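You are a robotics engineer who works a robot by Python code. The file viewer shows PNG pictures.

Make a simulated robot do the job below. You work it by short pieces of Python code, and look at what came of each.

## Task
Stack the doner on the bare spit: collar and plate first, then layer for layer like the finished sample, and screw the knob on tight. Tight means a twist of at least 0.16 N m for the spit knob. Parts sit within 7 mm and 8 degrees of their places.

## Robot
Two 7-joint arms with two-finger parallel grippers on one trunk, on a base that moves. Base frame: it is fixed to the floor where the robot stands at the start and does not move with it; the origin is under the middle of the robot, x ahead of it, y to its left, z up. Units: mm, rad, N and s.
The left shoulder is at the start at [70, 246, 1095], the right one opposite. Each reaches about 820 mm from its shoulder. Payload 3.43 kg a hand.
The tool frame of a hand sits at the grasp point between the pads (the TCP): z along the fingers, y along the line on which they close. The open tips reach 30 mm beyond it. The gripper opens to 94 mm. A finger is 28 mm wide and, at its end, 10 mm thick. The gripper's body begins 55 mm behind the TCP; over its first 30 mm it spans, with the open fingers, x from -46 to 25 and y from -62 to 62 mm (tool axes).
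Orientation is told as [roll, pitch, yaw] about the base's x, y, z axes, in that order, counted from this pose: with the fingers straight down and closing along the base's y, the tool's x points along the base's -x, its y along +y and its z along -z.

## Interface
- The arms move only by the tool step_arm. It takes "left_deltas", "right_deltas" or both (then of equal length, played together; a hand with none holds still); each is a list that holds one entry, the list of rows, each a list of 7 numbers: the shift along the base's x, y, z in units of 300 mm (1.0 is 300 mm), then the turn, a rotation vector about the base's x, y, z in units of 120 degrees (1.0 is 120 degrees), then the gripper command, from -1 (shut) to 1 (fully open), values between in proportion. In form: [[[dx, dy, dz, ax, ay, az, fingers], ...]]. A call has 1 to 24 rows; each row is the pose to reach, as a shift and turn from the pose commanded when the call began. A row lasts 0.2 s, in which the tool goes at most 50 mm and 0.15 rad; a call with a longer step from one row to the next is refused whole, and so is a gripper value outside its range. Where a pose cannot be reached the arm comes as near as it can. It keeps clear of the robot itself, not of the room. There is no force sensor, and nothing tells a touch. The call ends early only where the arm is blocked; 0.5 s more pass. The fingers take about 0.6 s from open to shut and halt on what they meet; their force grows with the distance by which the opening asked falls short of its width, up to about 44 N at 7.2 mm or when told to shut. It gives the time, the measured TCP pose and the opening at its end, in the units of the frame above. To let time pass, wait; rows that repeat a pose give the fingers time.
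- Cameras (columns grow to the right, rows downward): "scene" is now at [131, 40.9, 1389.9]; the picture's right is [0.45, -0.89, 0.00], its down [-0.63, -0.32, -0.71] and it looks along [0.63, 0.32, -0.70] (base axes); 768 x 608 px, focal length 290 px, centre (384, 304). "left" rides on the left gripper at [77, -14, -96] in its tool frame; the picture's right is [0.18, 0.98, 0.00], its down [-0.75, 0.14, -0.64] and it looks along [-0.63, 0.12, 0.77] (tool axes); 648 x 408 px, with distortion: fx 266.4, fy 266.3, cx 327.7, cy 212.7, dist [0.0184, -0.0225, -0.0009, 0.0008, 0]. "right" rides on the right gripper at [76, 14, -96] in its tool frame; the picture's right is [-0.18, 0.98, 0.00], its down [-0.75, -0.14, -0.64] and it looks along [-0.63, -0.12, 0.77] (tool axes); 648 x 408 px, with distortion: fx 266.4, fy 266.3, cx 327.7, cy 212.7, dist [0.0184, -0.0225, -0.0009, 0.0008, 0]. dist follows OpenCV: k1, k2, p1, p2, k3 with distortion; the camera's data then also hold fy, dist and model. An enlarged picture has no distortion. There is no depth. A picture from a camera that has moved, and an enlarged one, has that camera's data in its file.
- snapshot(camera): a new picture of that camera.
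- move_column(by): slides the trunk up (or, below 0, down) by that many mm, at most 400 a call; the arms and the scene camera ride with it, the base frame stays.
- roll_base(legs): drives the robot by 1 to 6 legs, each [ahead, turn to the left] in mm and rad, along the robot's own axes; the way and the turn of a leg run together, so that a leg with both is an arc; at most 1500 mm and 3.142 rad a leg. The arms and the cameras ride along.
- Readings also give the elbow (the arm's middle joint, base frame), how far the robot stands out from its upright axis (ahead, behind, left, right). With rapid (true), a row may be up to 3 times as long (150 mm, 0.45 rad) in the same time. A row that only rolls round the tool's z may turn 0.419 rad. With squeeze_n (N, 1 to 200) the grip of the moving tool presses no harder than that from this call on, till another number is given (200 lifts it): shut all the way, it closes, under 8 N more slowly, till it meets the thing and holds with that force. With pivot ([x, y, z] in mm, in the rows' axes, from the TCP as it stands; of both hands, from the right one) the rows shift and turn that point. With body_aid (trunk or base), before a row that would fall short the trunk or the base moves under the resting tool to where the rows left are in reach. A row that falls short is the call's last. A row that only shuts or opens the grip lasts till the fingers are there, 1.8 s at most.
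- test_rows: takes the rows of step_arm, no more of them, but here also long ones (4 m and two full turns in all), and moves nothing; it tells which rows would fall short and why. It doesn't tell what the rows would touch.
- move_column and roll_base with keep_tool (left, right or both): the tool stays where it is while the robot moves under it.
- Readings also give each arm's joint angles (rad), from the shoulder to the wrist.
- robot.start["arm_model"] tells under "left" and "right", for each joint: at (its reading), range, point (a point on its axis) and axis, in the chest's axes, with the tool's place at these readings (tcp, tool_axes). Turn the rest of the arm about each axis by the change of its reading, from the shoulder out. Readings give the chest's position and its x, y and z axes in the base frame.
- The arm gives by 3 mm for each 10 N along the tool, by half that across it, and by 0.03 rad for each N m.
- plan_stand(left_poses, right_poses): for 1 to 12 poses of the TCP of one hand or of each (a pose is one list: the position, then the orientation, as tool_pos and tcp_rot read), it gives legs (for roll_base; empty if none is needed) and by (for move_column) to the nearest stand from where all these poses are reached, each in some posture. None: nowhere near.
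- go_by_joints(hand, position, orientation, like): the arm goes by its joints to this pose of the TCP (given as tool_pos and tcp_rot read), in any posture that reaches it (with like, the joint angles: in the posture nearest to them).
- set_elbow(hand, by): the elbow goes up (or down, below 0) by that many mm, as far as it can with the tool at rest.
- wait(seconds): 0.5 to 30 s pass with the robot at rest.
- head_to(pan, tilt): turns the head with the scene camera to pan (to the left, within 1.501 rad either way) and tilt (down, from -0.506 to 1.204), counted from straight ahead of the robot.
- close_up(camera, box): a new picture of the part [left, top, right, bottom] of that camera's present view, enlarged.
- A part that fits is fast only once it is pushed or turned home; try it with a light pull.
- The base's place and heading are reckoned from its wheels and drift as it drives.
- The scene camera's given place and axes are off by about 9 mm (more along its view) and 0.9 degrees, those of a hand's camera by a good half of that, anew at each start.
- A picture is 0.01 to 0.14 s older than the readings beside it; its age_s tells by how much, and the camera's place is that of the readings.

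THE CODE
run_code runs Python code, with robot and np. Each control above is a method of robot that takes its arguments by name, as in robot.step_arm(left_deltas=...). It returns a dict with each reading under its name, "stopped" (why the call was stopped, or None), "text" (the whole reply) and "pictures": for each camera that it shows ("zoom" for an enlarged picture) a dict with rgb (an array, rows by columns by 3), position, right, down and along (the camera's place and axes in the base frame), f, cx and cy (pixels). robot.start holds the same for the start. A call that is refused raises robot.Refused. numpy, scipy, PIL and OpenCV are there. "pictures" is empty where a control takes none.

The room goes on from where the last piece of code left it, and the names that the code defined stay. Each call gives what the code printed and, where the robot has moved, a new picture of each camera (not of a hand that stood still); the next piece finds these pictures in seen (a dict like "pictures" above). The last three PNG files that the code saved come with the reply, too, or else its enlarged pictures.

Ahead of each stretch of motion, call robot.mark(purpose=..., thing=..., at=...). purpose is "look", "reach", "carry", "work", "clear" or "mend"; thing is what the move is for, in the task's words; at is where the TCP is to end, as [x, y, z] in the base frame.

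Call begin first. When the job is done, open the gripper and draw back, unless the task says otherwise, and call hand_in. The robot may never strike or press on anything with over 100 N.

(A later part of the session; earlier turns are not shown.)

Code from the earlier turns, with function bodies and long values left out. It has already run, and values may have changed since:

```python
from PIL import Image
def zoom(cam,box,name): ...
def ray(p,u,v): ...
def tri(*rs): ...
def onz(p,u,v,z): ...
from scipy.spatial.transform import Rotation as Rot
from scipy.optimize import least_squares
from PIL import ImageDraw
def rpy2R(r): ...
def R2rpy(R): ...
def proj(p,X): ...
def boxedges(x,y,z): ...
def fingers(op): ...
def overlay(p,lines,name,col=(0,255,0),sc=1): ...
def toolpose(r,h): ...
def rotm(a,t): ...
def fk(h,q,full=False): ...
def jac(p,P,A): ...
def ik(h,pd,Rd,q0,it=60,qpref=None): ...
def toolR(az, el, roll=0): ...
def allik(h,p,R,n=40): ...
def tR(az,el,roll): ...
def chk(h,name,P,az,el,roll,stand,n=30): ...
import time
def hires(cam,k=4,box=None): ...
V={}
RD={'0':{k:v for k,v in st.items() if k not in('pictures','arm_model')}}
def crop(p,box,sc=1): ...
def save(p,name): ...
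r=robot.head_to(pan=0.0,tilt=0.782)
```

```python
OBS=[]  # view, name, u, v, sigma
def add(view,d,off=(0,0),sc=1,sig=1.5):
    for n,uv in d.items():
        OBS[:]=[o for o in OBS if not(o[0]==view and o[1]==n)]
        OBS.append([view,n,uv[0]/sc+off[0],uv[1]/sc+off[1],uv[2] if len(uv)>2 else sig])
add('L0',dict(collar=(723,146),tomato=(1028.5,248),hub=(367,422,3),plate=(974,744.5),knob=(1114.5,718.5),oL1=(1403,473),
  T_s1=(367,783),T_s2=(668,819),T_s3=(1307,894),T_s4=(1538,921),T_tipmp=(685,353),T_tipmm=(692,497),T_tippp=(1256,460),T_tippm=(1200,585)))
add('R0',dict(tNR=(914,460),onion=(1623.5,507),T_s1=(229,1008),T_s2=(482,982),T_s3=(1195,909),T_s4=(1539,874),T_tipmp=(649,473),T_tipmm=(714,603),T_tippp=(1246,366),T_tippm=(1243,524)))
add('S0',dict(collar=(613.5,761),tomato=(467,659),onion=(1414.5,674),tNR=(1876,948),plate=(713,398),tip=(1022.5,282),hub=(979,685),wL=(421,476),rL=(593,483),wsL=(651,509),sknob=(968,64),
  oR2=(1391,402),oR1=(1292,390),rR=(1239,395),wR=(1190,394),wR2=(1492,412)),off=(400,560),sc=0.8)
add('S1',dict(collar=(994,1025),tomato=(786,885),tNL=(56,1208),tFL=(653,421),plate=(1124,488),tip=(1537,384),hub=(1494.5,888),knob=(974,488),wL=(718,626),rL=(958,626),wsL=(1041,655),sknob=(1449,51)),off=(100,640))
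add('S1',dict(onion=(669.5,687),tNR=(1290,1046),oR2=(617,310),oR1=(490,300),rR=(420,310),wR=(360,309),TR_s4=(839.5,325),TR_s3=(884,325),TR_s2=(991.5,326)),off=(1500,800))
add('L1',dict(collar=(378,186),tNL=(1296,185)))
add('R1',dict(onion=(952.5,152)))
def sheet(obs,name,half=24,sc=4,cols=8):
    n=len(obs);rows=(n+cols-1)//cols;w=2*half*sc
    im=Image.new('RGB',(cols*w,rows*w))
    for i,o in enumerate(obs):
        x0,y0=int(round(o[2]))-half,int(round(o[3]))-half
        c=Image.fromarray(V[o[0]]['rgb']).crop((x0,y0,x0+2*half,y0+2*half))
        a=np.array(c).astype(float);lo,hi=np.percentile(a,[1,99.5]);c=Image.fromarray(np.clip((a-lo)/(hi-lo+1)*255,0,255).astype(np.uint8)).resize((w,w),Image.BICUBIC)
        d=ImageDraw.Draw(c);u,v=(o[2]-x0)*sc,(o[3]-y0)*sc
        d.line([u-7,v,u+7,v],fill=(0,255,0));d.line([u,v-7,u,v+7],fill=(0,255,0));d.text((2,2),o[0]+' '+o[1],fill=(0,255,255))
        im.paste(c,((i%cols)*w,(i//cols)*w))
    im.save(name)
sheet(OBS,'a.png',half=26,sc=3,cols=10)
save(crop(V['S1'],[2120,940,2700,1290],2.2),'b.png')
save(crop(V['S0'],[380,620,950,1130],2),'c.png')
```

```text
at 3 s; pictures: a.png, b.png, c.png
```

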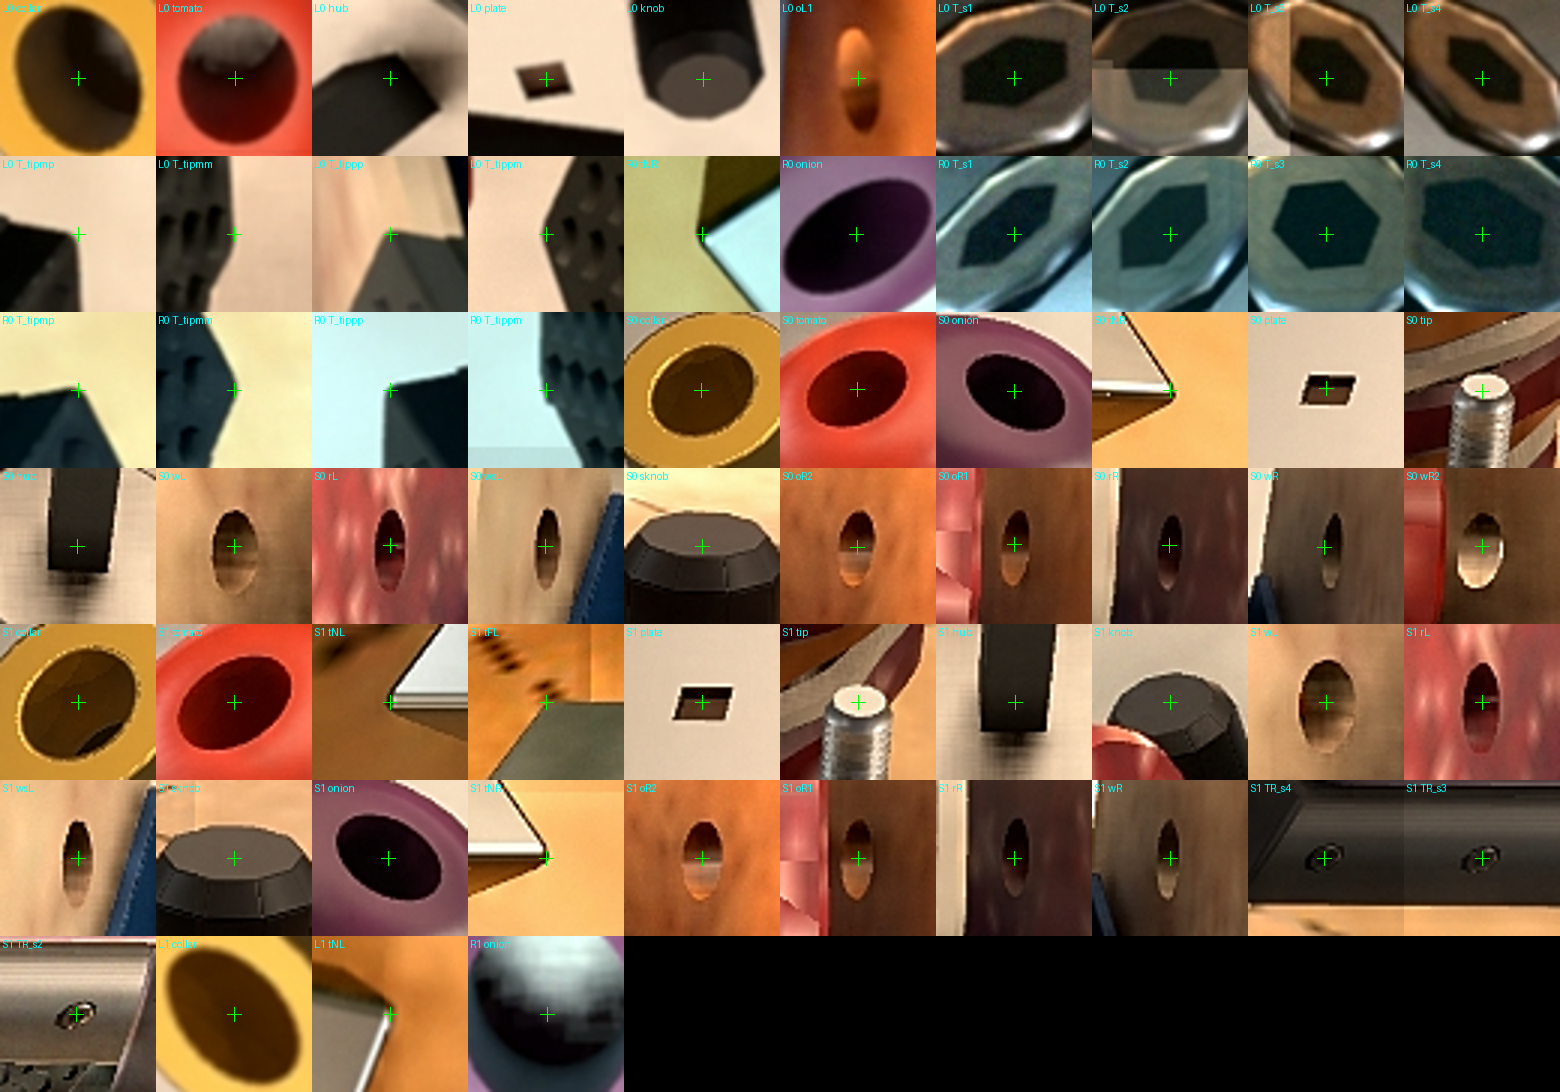

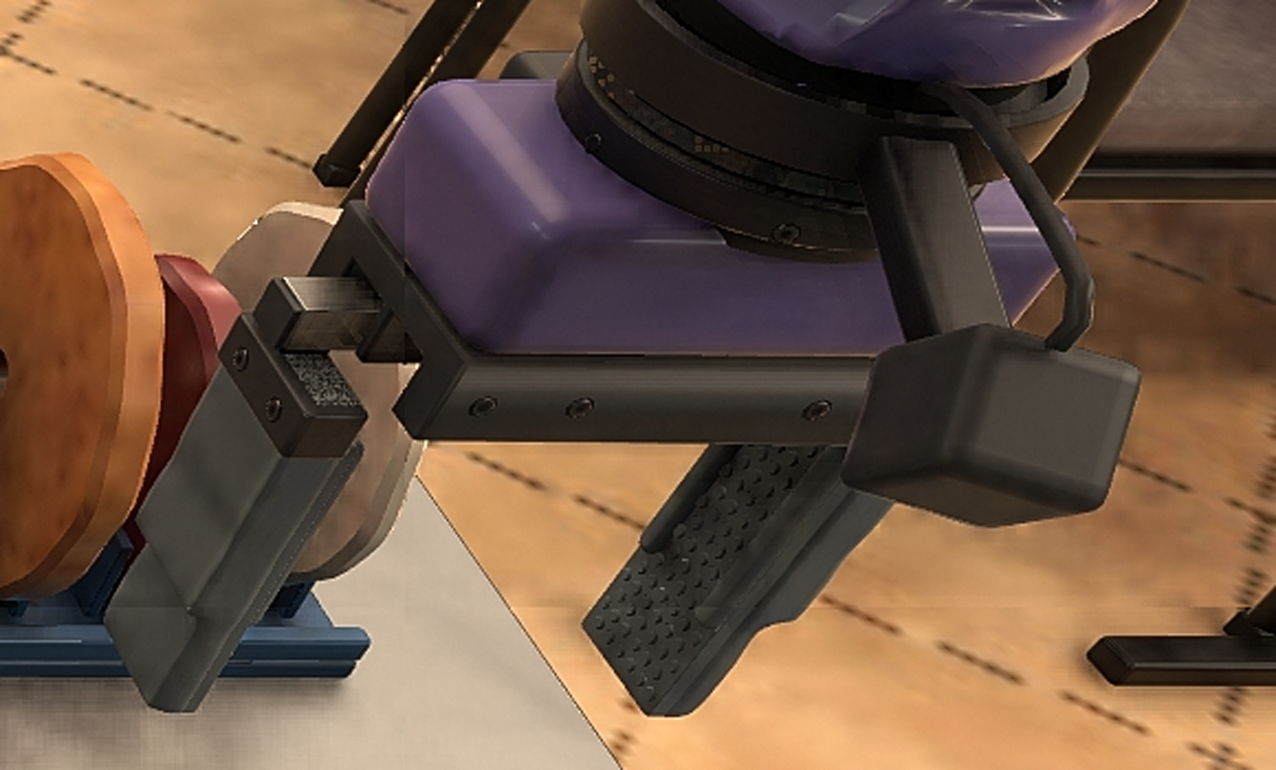

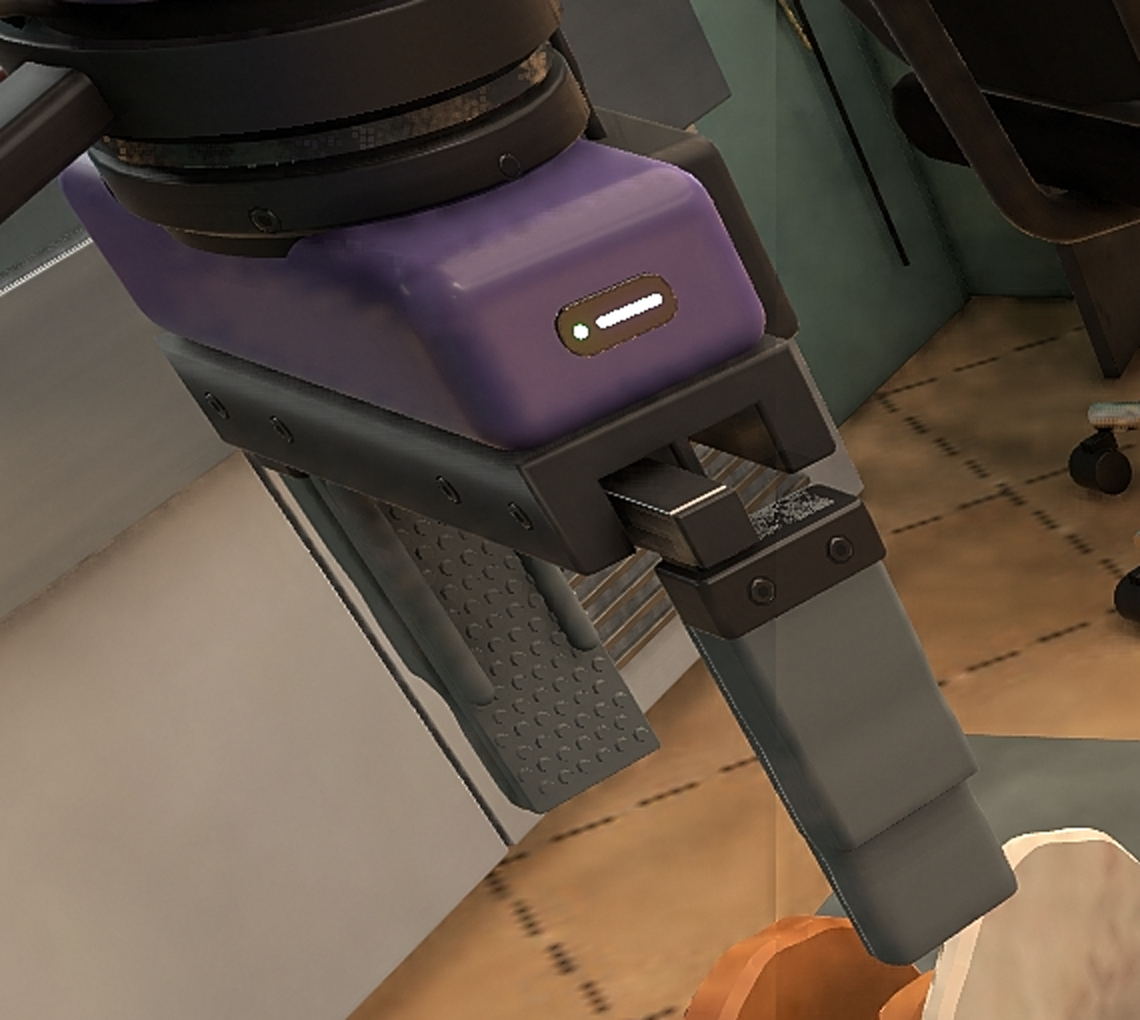

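```python
add('S1',dict(TR_tipmm=(582,624),TR_tipmp=(648,715),TR_s4=(483,407),TR_s3=(580,408),TR_s2=(817,409)),off=(2120,940),sc=2.2,sig=1)
add('S0',dict(TL_s4=(216,405),TL_s3=(281,430),TL_s2=(447,490),TL_s1=(520,516),TL_tippp=(543,813),TL_tippm=(661,747)),off=(380,620),sc=2,sig=1)
add('L0',dict(g1=(1852,711,3),g2=(1761,853,3),g3=(1833,933,3),seam=(1858,655),ccorner=(1734,854,2),F_a=(1768,577,4)))
add('S1',dict(g1=(455,398,3),g2=(593,259,3),g3=(540,164,3),seam=(436,458),ccorner=(622,260,2),seam2=(131,781),F_b=(178,1400,4),F_a=(500,555,4)),off=(100,640))
add('L1',dict(seam2=(1560,651),F_b=(1503,196,4)))
for o in OBS:
    if o[0]=='S0' and o[1]=='tip': o[3]-=1.3
    if o[0]=='S0' and o[1] in('wL','rL','rR'): o[3]+=1.5
    if o[0]=='S0' and o[1]=='wR': o[2]+=2;o[3]+=1.2
    if o[0]=='S0' and o[1]=='sknob': o[3]-=3.7
    if o[0]=='S1' and o[1]=='sknob': o[3]-=2
    if o[0]=='S1' and o[1] in('wL','rL','wsL'): o[3]+=1.5
    if o[1] in('T_s1','T_s2','T_s3','T_s4'): o[3]-=1.5; o[4]=3
for k in V: V[k]['rd']=k[1]
CAMS=['scene','left','right']
def camM(p): 
    U,_,W=np.linalg.svd(np.c_[p['right'],p['down'],p['along']]);return U@W
def cal(p,C=None,od=None):
    C=CAL if C is None else C
    c=C[p['cam']];M=camM(p);q=dict(p)
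    pos=np.array(p['position'])+M@c[3:];M=M@Rot.from_rotvec(c[:3]).as_matrix()
    if od is not None:
        Rz=rotm([0,0,1],od[2]);pos=Rz@pos+np.r_[od[:2],0];M=Rz@M
    q.update(position=pos,right=M[:,0],down=M[:,1],along=M[:,2]);return q
TF0=dict(sx=25,sz=-65,sy1=40,sy2=22,tx=13,ty=50,tz=30)
def toolpt(n,tf,op=94):
    if n[0]=='s' : i=int(n[1])-1;return np.array([tf['sx'],[-tf['sy1'],-tf['sy2'],tf['sy2'],tf['sy1']][i],tf['sz']])
    if n.startswith('tip'): return np.array([tf['tx']*(1 if n[4]=='p' else -1),(tf['ty']+(op-94)/2)*(1 if n[3]=='p' else -1),tf['tz']])
    return np.array([tf[n+'x'],tf[n+'y']+(0 if n[0]!='f' else (op-94)/2*np.sign(tf[n+'y'])),tf[n+'z']])
CAL={c:np.zeros(6) for c in CAMS};PT={};TF=dict(TF0);OD=np.zeros(3)
EXTRA=[]
def ba(verbose=True):
    global CAL,PT,TF,OD,VN
    names=sorted({o[1] for o in OBS if not o[1].startswith(('T_','TL_','TR_'))})
    views=sorted({o[0] for o in OBS});tfk=list(TF)
    for n in names:
        if n not in PT:
            rs=[ray(cal(V[o[0]]),o[2],o[3]) for o in OBS if o[1]==n]
            PT[n]=tri(*rs)[0] if len(rs)>1 else rs[0][0]+rs[0][1]*(rs[0][0][2]-820)/-rs[0][1][2]
    P0={n:PT[n].copy() for n in names}
    x0=np.r_[np.concatenate([CAL[c] for c in CAMS]),OD,[TF[k] for k in tfk],np.zeros(6*len(views)),np.concatenate([PT[n] for n in names])]
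    def unpack(x):
        C={c:x[6*i:6*i+6] for i,c in enumerate(CAMS)};od=x[18:21];i=21
        tf=dict(zip(tfk,x[i:i+len(tfk)]));i+=len(tfk)
        vn={v:x[i+6*j:i+6*j+6] for j,v in enumerate(views)};i+=6*len(views)
        return C,od,tf,vn,{n:x[i+3*j:i+3*j+3] for j,n in enumerate(names)}
    def res(x,detail=False):
        C,od,tf,vn,pt=unpack(x);out=[]
        cams={};cams0={}
        for v in views:
            p=V[v];Cv={p['cam']:C[p['cam']]+vn[v]}
            cams[v]=cal(p,Cv,od if p['rd']=='0' else None);cams0[v]=cal(p,Cv)
        for v,n,u,w,s in OBS:
            if n.startswith(('T_','TL_','TR_')):
                h=V[v]['cam'] if n[1]=='_' else ('left' if n[1]=='L' else 'right')
                rd=RD[V[v]['rd']];tp,tRm=toolpose(rd,h);Xt=toolpt(n.split('_')[1],tf,rd[h+'_opening'])
                uv=proj(cams0[v],tp+tRm@Xt)[0]
            else: uv=proj(cams[v],pt[n])[0]
            out+=[(uv[0]-u)/s,(uv[1]-w)/s]
        if detail: return np.array(out).reshape(-1,2)
        for c in CAMS:
            k=1 if c=='scene' else 0.6
            out+=list(C[c]/(k*np.array([.011,.011,.011,6,6,9])))
        out+=list(od/np.array([5,5,.01]))
        for v in views: out+=list(vn[v]/np.array([.0007]*3+[.4]*3))
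        out+=[(tf['tz']-30)/1.0,(tf['tx']-13.5)/1.0,(tf['sx']-24)/2]
        for n in names:
            out+=list((pt[n]-P0[n])/300)
            if n.startswith('F_'): out.append(pt[n][2]/1.)
        for f in EXTRA: out+=list(f(pt))
        return np.array(out)
    sc=np.ones(len(x0))
    s=least_squares(res,x0,loss='soft_l1',f_scale=2,x_scale='jac',max_nfev=40)
    CAL,OD,TF,VN,pt=unpack(s.x);PT.update(pt)
    cov=np.linalg.inv(s.jac.T@s.jac);sd=np.sqrt(np.diag(cov));Cs,_,tfs,_,pts=unpack(sd)
    if verbose:
        print('cost',s.cost)
        for c in CAMS: print(c,np.degrees(CAL[c][:3]),CAL[c][3:],'+-',np.degrees(Cs[c][:3]),Cs[c][3:])
        print('od',OD,{k:round(v,1) for k,v in TF.items()})
        for o,e in zip(OBS,res(s.x,True)):
            if np.abs(e).max()>2: print('  res',o[:2],e*o[4])
    return pts
EXTRA.append(lambda p:[(p['tNL'][2]-p['tNR'][2])/.5,(p['tNL'][2]-p['tFL'][2])/.5,*( (p['tip'][:2]-p['hub'][:2])/.3), np.dot(p['tNR']-p['tNL'],p['tFL']-p['tNL'])/1200/1.])
t=time.time();sd=ba();print(time.time()-t)
HD=0.415;RT=rotm([0,0,1],HD)
for n in PT: print(n,PT[n],RT.T@PT[n],sd[n])
```

```text
cost 30.449349817290567
scene [-0.45  0.33 -0.56] [ 4.96  2.89 11.34] +- [0.13 0.08 0.04] [1.02 1.33 0.95]
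left [-0.27 -0.17 -0.56] [5.45 4.59 6.29] +- [0.13 0.09 0.08] [0.43 0.83 1.02]
right [0.06 0.22 0.05] [ 4.96  1.62 11.74] +- [0.15 0.11 0.1 ] [0.41 0.82 1.01]
od [-0.75  0.73 -0.  ] {'sx': np.float64(25.0), 'sz': np.float64(-65.1), 'sy1': np.float64(39.6), 'sy2': np.float64(21.7), 'tx': np.float64(13.6), 'ty': np.float64(48.3), 'tz': np.float64(29.4)}
  res ['L0', 'T_tipmm'] [-0.36  3.74]
  res ['R0', 'T_tippm'] [-0.86 -4.34]
27.518084287643433
F_a [ 852.66 2064.78    0.01] [1612.78 1545.73    0.01] [6.89 8.81 1.  ]
F_b [ -77.05 1265.37    0.01] [ 439.67 1189.02    0.01] [3.7  4.44 1.  ]
ccorner [1484.36 2453.82  126.68] [2347.72 1647.05  126.68] [49.14 87.43 47.1 ]
collar [348.61 367.49 807.65] [467.18 195.74 807.65] [0.84 0.72 1.6 ]
g1 [ 960.56 2131.14  232.59] [1738.28 1562.95  232.59] [38.61 99.5  57.44]
g2 [1417.74 2424.07  172.1 ] [2274.75 1646.69  172.1 ] [ 60.   110.19  58.01]
g3 [1452.21 2490.04  337.64] [2332.9  1693.16  337.64] [ 62.24 114.5   49.97]
hub [522.53 169.21 806.7 ] [546.4  -55.83 806.7 ] [1.38 0.67 2.38]
knob [668.44 645.52 807.96] [871.97 321.22 807.96] [2.72 2.46 3.28]
oL1 [434.42 738.63 822.99] [695.35 500.78 822.99] [ 99.99 156.85 235.38]
oR1 [910.3   32.   867.41] [ 845.93 -337.74  867.41] [22.83  1.14 16.06]
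oR2 [965.31 -54.56 847.05] [ 861.37 -439.13  847.05] [24.13  3.55 16.41]
onion [ 678.58 -118.45  810.59] [ 573.22 -381.99  810.59] [0.9  0.52 1.51]
plate [720.67 549.15 802.99] [880.91 211.97 802.99] [2.48 1.9  2.82]
rL [518.67 513.36 865.4 ] [681.62 260.66 865.4 ] [ 8.16 10.99 12.4 ]
rR [892.86  74.07 857.03] [ 846.94 -292.21  857.03] [22.76  0.99 16.72]
seam [ 902.15 2175.88  137.76] [1702.86 1627.44  137.76] [24.6 72.  44. ]
seam2 [ 324.81 2030.98   56.27] [1116.11 1727.62   56.27] [ 4.94 33.99 23.5 ]
sknob [ 772.57  311.86 1146.68] [ 832.73  -26.1  1146.68] [25.38 10.9  10.09]
tFL [649.35 971.02 778.69] [985.73 626.78 778.69] [2.62 2.74 2.04]
tNL [105.3  725.2  778.56] [388.75 621.18 778.56] [1.09 1.55 2.02]
tNR [ 618.13 -412.17  778.62] [ 399.48 -626.4   778.62] [1.43 1.11 2.02]
tip [ 522.5   169.33 1143.51] [ 546.42  -55.7  1143.51] [1.4  0.67 1.49]
tomato [360.67 509.56 822.13] [535.5  320.89 822.13] [0.97 1.13 1.93]
wL [455.84 633.08 873.32] [672.4  395.55 873.32] [ 6.27 13.07 11.54]
wR [881.95 113.67 852.05] [ 852.92 -251.57  852.05] [22.94  2.03 17.27]
wR2 [1042.9  -150.69  816.18] [ 893.62 -558.39  816.18] [250.74  52.69 156.09]
wsL [536.61 474.6  839.08] [682.42 217.96 839.08] [ 8.73 10.21 13.23]
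at 3 s; pictures: none, as the robot has not moved
```

```python
def T(P): return np.array(P,float)@RT      # base -> table axes
def B(P): return np.array(P,float)@RT.T    # table axes -> base
def zo(cam,c,k=6):
    W,H=(768,608) if cam=='scene' else (648,408)
    w,h=W/k,H/k
    x=np.clip(c[0]-w/2,0,W-w);y=np.clip(c[1]-h/2,0,H-h)
    p=robot.close_up(camera=cam,box=[float(x),float(y),float(x+w),float(y+h)])['pictures']['zoom'];p['cam']=cam;return p
def circ(c,r,n=60,ax=2):
    t=np.linspace(0,2*np.pi,n);P=np.zeros((n,3));i,j=[k for k in range(3) if k!=ax]
    P[:,i]=r*np.cos(t);P[:,j]=r*np.sin(t);return P+np.array(c)
pz=zo('scene',(300,286));pz=crop(pz,[170,190,570,440],3)
c=T(PT['plate'])
a=np.array(pz['rgb']).astype(float);pz['rgb']=(255*(a/255)**0.6).astype(np.uint8)
overlay(cal(pz),[B(circ(c,50))],'a.png')
pl0=crop(V['L0'],[880,650,1160,790],4.3);a=np.array(pl0['rgb']).astype(float);pl0['rgb']=(255*(a/255)**0.6).astype(np.uint8)
overlay(cal(pl0,od=OD),[B(circ(c,50))],'b.png')
tz=zo('scene',(408,275));tz=crop(tz,[284,160,484,400],4);save(tz,'c.png')
```

```text
at 3 s; pictures: a.png, b.png, c.png
```

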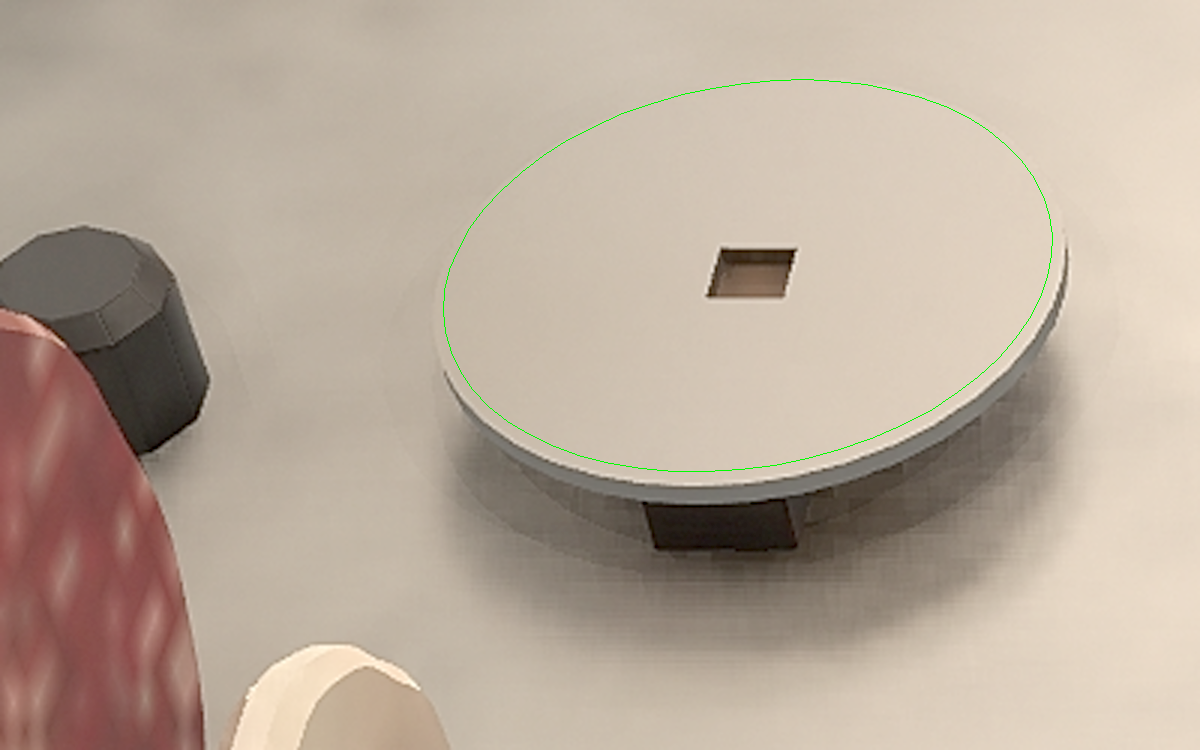

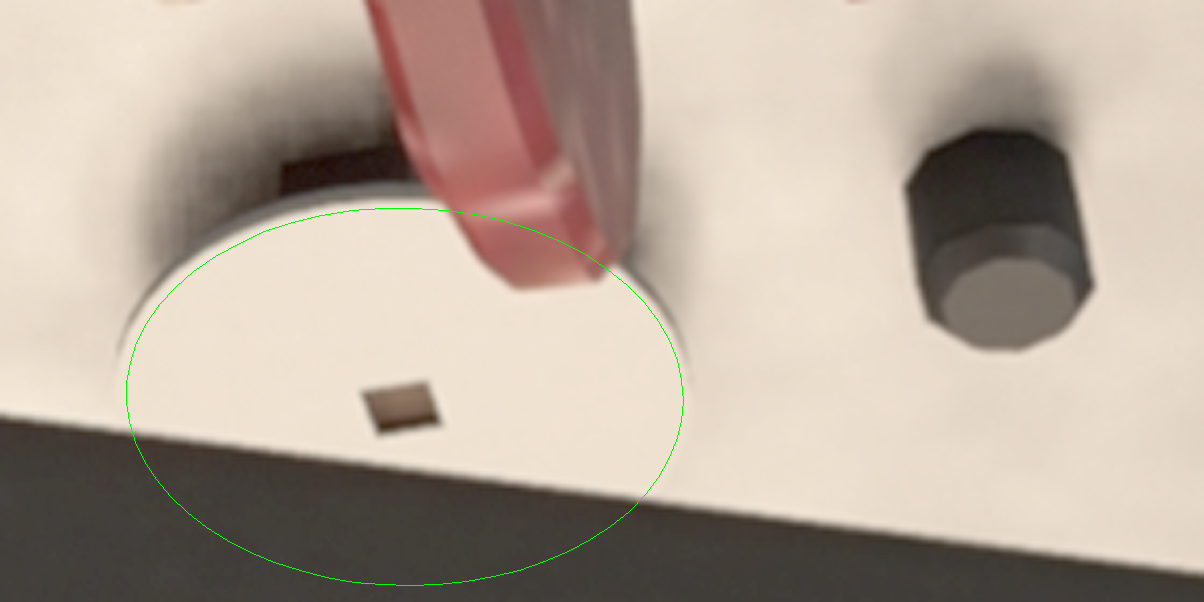

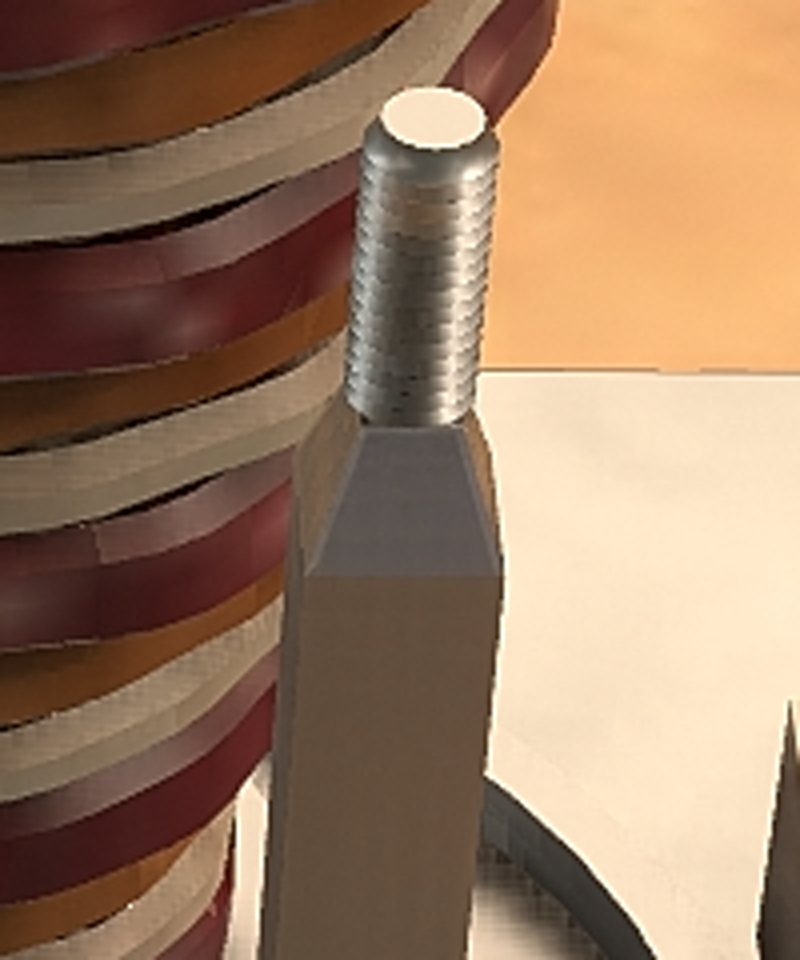

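```python
ZT=778.8
def at(p,u,v,z): return T(onz(cal(p),u,v,z))
def atX(p,u,v,X,ax=0):
    o,d=ray(cal(p),u,v);o,d=T(o),T(d);return o+d*(X-o[ax])/d[ax]
zp=PT['plate'][2]
print('hole',[at(pz,u,v,zp) for u,v in((722,247),(797,248),(784,297),(706,296))])
print('block bottom',at(pz,655,548,ZT),at(pz,797,547,ZT), at(pz,808,500,ZT))
print('rim',at(pz,700,486,zp),atX(pz,700,503,at(pz,700,486,zp)[0]))
Xs=T(PT['tip'])[0]
print('tip',atX(tz,433,117,Xs),'thread w',atX(tz,360,200,Xs),atX(tz,497,200,Xs))
print('taper top',atX(tz,368,428,Xs-3),atX(tz,463,428,Xs-3),'taper bot',atX(tz,305,575,Xs-5.5),atX(tz,501,575,Xs-5.5))
cz=zo('scene',(275,419));cz=crop(cz,[284,204,484,404],4)
c=T(PT['collar']);overlay(cal(cz),[B(circ(c,18)),B(circ(c,9.5)),B(circ([c[0],c[1],ZT],18))],'a.png')
hz=zo('scene',(398,388),5)
c=T(PT['hub']);overlay(cal(hz),[B(circ(c,22)),B(circ([c[0],c[1],ZT+6],27)),B(circ([c[0],c[1],ZT+18],102)),B(circ([c[0],c[1],ZT+18],95))]+[B(L+c) for L in boxedges((-5.5,5.5),(-5.5,5.5),(0,300))],'b.png')
```

```text
hole [array([886.22, 217.77, 802.99]), array([886.19, 205.16, 802.99]), array([873.7 , 204.98, 802.99]), array([873.72, 217.96, 802.99])]
block bottom [838.24 223.77 778.8 ] [838.86 200.47 778.8 ] [850.15 200.76 778.8 ]
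rim [827.68 209.73 802.99] [827.68 210.43 799.22]
tip [ 546.42  -55.83 1143.52] thread w [ 546.42  -52.03 1137.62] [ 546.42  -59.96 1137.74]
taper top [ 543.42  -53.3  1123.31] [ 543.42  -58.9  1123.39] taper bot [ 540.92  -50.02 1114.12] [ 540.92  -61.72 1114.3 ]
at 3 s; pictures: a.png, b.png
```

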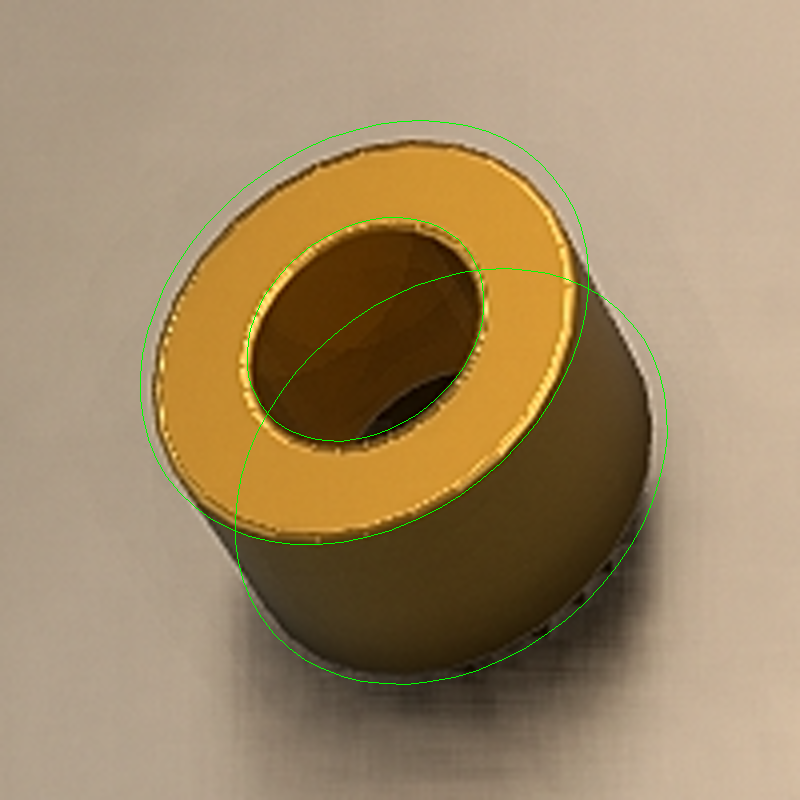

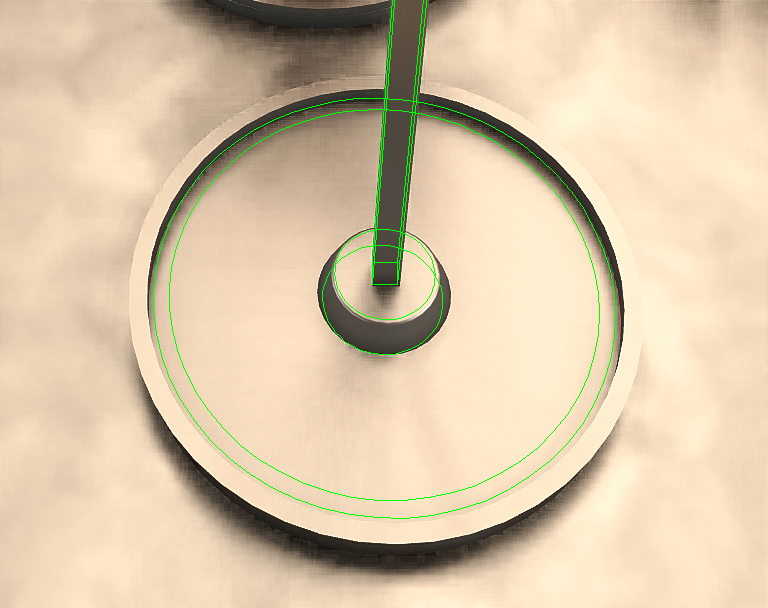

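```python
def tool_on(view,h,u,v,ax,val):
    p=cal(V[view]);tp,Rm=toolpose(RD[V[view]['rd']],h);o,d=ray(p,u,v);o=Rm.T@(o-tp);d=Rm.T@d
    return o+d*(val-o[ax])/d[ax]
f=lambda u,v:(u/2.2+2120,v/2.2+940)
print('rail',tool_on('S1','right',*f(411,441),0,25),tool_on('S1','right',*f(468,352),0,25))
print('fingerbase',tool_on('S1','right',*f(281,457),0,17),tool_on('S1','right',*f(340,457),0,17),tool_on('S1','right',*f(300,418),0,17))
print('step',[tool_on('S1','right',*f(u,v),0,14) for u,v in ((160,708),(195,710),(200,620),(188,612),(281,457))])
print('step m',[tool_on('S1','right',*f(u,v),0,14) for u,v in ((648,715),(688,713),(757,632),(797,618),(705,625),(890,505))])
def gboxes(h,op):
    s=-1 if h=='left' else 1;w=op/2
    Bx=[]
    for k in(-1,1):
        Bx+=[((-14,14),sorted((k*w,k*(w+10.5))),(7,30)),((-14,14),sorted((k*w,k*(w+16))),(-45,7)),((-17,17),sorted((k*w,k*(w+16))),(-56,-44))]
    Bx+=[((-25,25),(-48,48),(-106,-55)),((-46,-25),(-35,35),(-106,-55)),((-42,42),(-42,42),(-142,-106)),((62,112),sorted((s*-2,s*36)),(-130,-84)),((35,70),sorted((s*0,s*24)),(-138,-110))]
    return Bx
for view,h,box,nm in (('S1','right',[2120,760,2900,1290],'a.png'),('S0','left',[100,500,950,1130],'b.png')):
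    tp,Rm=toolpose(RD[V[view]['rd']],h)
    overlay(cal(crop(V[view],box,1.5)),[L@Rm.T+tp for b in gboxes(h,94) for L in boxedges(*b)]+[circ([0,0,-190],50)@Rm.T+tp],nm)
q=np.zeros(7);q[3]=2.513;P=fk('left',q,True)[2];print('min dist',np.linalg.norm(P[5]-P[1]))
```

```text
rail [ 25.    48.   -55.78] [ 25.    48.04 -76.95]
fingerbase [ 17.    63.53 -44.4 ] [ 17.    52.38 -44.59] [ 17.    64.34 -54.17]
step [array([14.  , 54.92, 29.12]), array([14.  , 47.3 , 29.61]), array([14.  , 57.7 ,  2.68]), array([14.  , 61.11,  0.42]), array([ 14.  ,  61.06, -41.76])]
step m [array([ 14.  , -48.67,  29.51]), array([ 14.  , -56.73,  28.75]), array([ 14.  , -57.11,   4.23]), array([ 14.  , -62.84,   0.05]), array([ 14.  , -45.4 ,   2.38]), array([ 14.  , -62.46, -31.27])]
min dist 252.93232476135773
at 3 s; pictures: a.png, b.png
```

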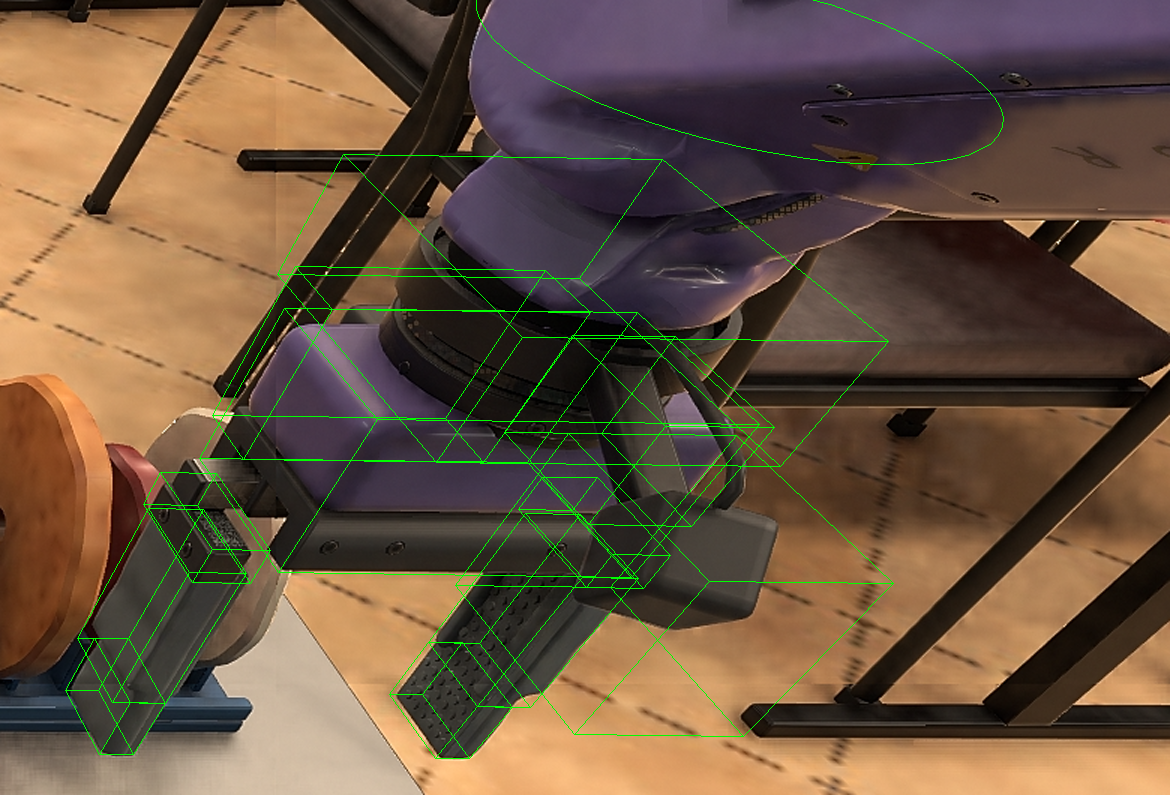

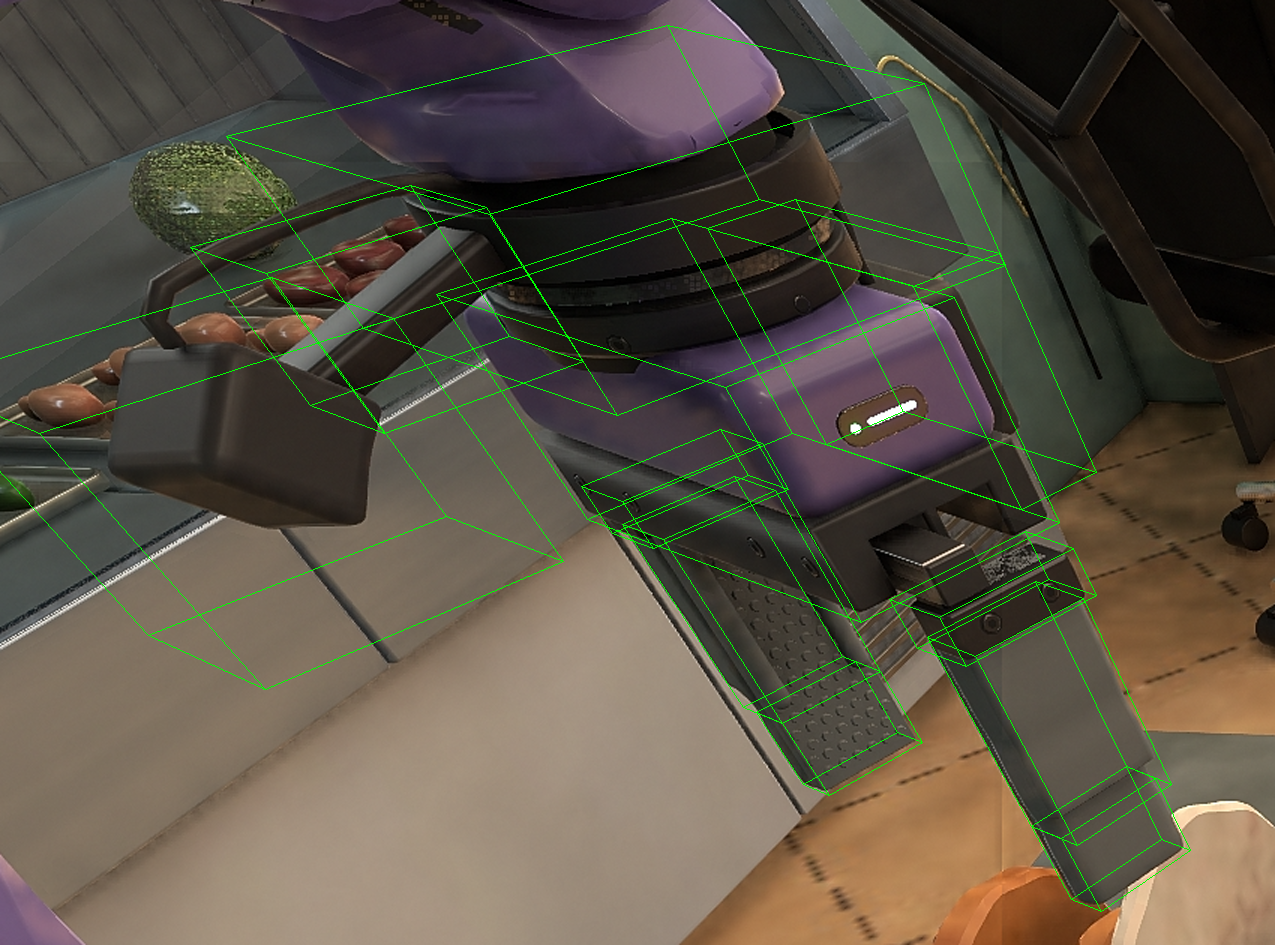

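```python
S1=V['S1']
print('L rack',at(S1,1169,1436,ZT),at(S1,643,1435,ZT),at(S1,1204,1274,ZT+14),at(S1,1168,1413,ZT+14))
print('R rack',at(S1,1767,1247,ZT),at(S1,2278,1248,ZT),at(S1,1745,1121,ZT+14),at(S1,1764,1227,ZT+14))
for n,X in (('wsL',686),('rL',686),('wL',686),('wR',862),('rR',862),('oR1',862),('oR2',862)):
    o=[o for o in OBS if o[0]=='S1' and o[1]==n][0];print(n,atX(S1,o[2],o[3],X))
lz=hires('scene',6,[135,270,310,370]);rz=hires('scene',6,[430,235,590,320])
save(lz,'a.png');save(rz,'b.png')
```

```text
L rack [621.78 199.71 778.8 ] [618.58 518.37 778.8 ] [742.12 200.45 792.8 ] [628.88 198.95 792.8 ]
R rack [ 786.26 -188.32  778.8 ] [ 790.86 -555.38  778.8 ] [ 907.48 -185.47  792.8 ] [ 792.45 -184.9   792.8 ]
wsL [686.   219.73 834.23]
rL [686.   263.53 860.06]
wL [686.   408.21 857.69]
wR [ 862.   -255.53  844.06]
rR [ 862.   -298.78  843.78]
oR1 [ 862.   -346.31  853.76]
oR2 [ 862.   -439.94  845.91]
at 3 s; pictures: a.png, b.png
```

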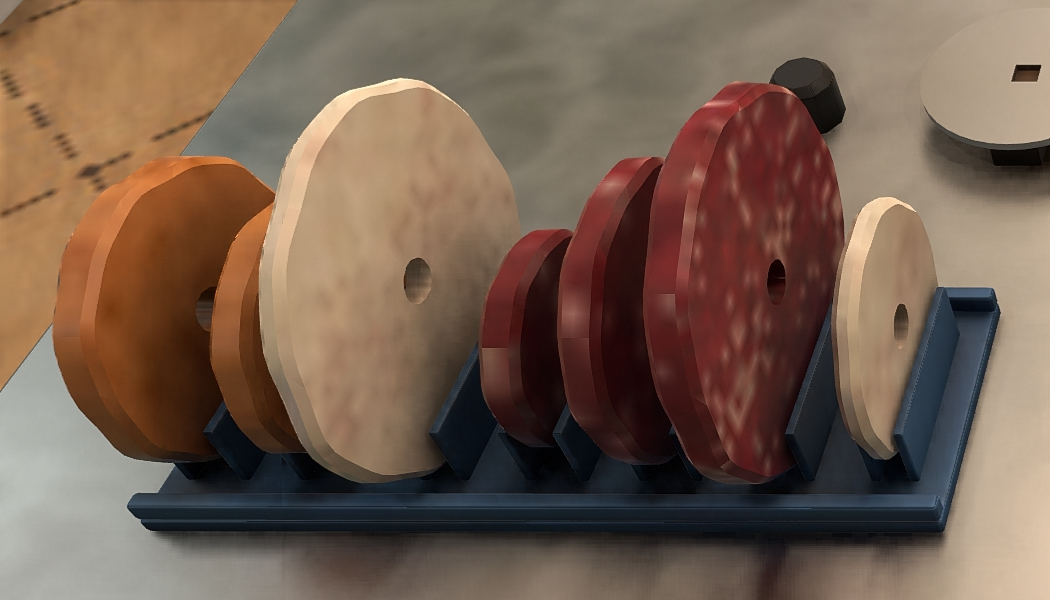

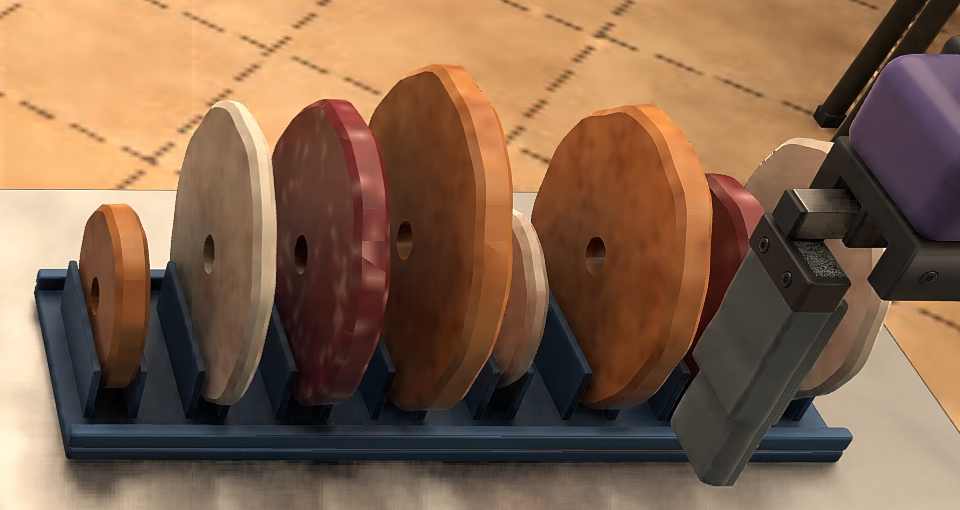

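```python
HD=0.4236;RT=rotm([0,0,1],HD)
print('L rack',at(S1,1169,1436,ZT),at(S1,643,1435,ZT),at(S1,1204,1274,ZT+14))
print('R rack',at(S1,1767,1247,ZT),at(S1,2278,1248,ZT),at(S1,1745,1121,ZT+14))
for n in ('collar','tip','hub','plate','knob','tomato','onion','tNL','tNR','tFL'): print(n,T(PT[n]))
XL,XR=686.5,849
YL=[194.3+22+45.9*i for i in range(7)][::-1];YR=[-195-22-45.9*i for i in range(8)]
SL={ 'L1':('o',60),'L2':('o',50),'L3':('w',74),'L4':('r',39),'L5':('r',55),'L6':('r',72),'L7':('w',47),
     'R1':('o',42),'R2':('w',66),'R3':('r',64),'R4':('o',77),'R5':('w',40),'R6':('o',68),'R7':('r',47),'R8':('w',56)}
TH=dict(o=16,r=16,w=10)
SLc={}
for k,(c,R_) in SL.items():
    i=int(k[1])-1;SLc[k]=dict(c=np.array([XL,YL[i],ZT+7+R_]) if k[0]=='L' else np.array([XR,YR[i],ZT+7+R_]),R=R_,th=TH[c],col=c)
def disc_lines(s):
    return [B(circ(s['c']+[0,k*(s['th']/2-3),0],s['R'],ax=1)) for k in(-1,1)]+[B(circ(s['c']+[0,k*s['th']/2,0],9,ax=1)) for k in ((-1,) if s['c'][1]>0 else (1,))]
overlay(cal(lz),[L for k in SLc if k[0]=='L' for L in disc_lines(SLc[k])],'a.png')
overlay(cal(crop(V['S0'],[1760,900,2370,1220],1.7),od=OD),[L for k in SLc if k[0]=='R' for L in disc_lines(SLc[k])],'b.png')
sz=hires('scene',6,[340,165,432,330])
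cs=np.array([T(PT['sknob'])[0],T(PT['sknob'])[1]])
o_=at(sz,(1440+100)/4*6-340*6,(568+640)/4*6-165*6,ZT+10);print('sample foot',o_)
save(sz,'c.png')
```

```text
L rack [623.48 194.36 778.8 ] [623.01 513.03 778.8 ] [743.82 194.06 792.8 ]
R rack [ 784.61 -195.07  778.8 ] [ 786.06 -562.16  778.8 ] [ 905.85 -193.27  792.8 ]
collar [468.85 191.71 807.65]
tip [ 545.92  -60.4  1143.51]
hub [545.9  -60.53 806.7 ]
plate [882.7  204.39 802.99]
knob [874.7  313.71 807.96]
tomato [538.24 316.27 822.13]
onion [ 569.92 -386.9   810.59]
tNL [394.08 617.82 778.56]
tNR [ 394.08 -629.82  778.62]
tFL [991.09 618.28 778.69]
sample foot [812.77 -33.41 788.8 ]
at 3 s; pictures: a.png, b.png, c.png
```

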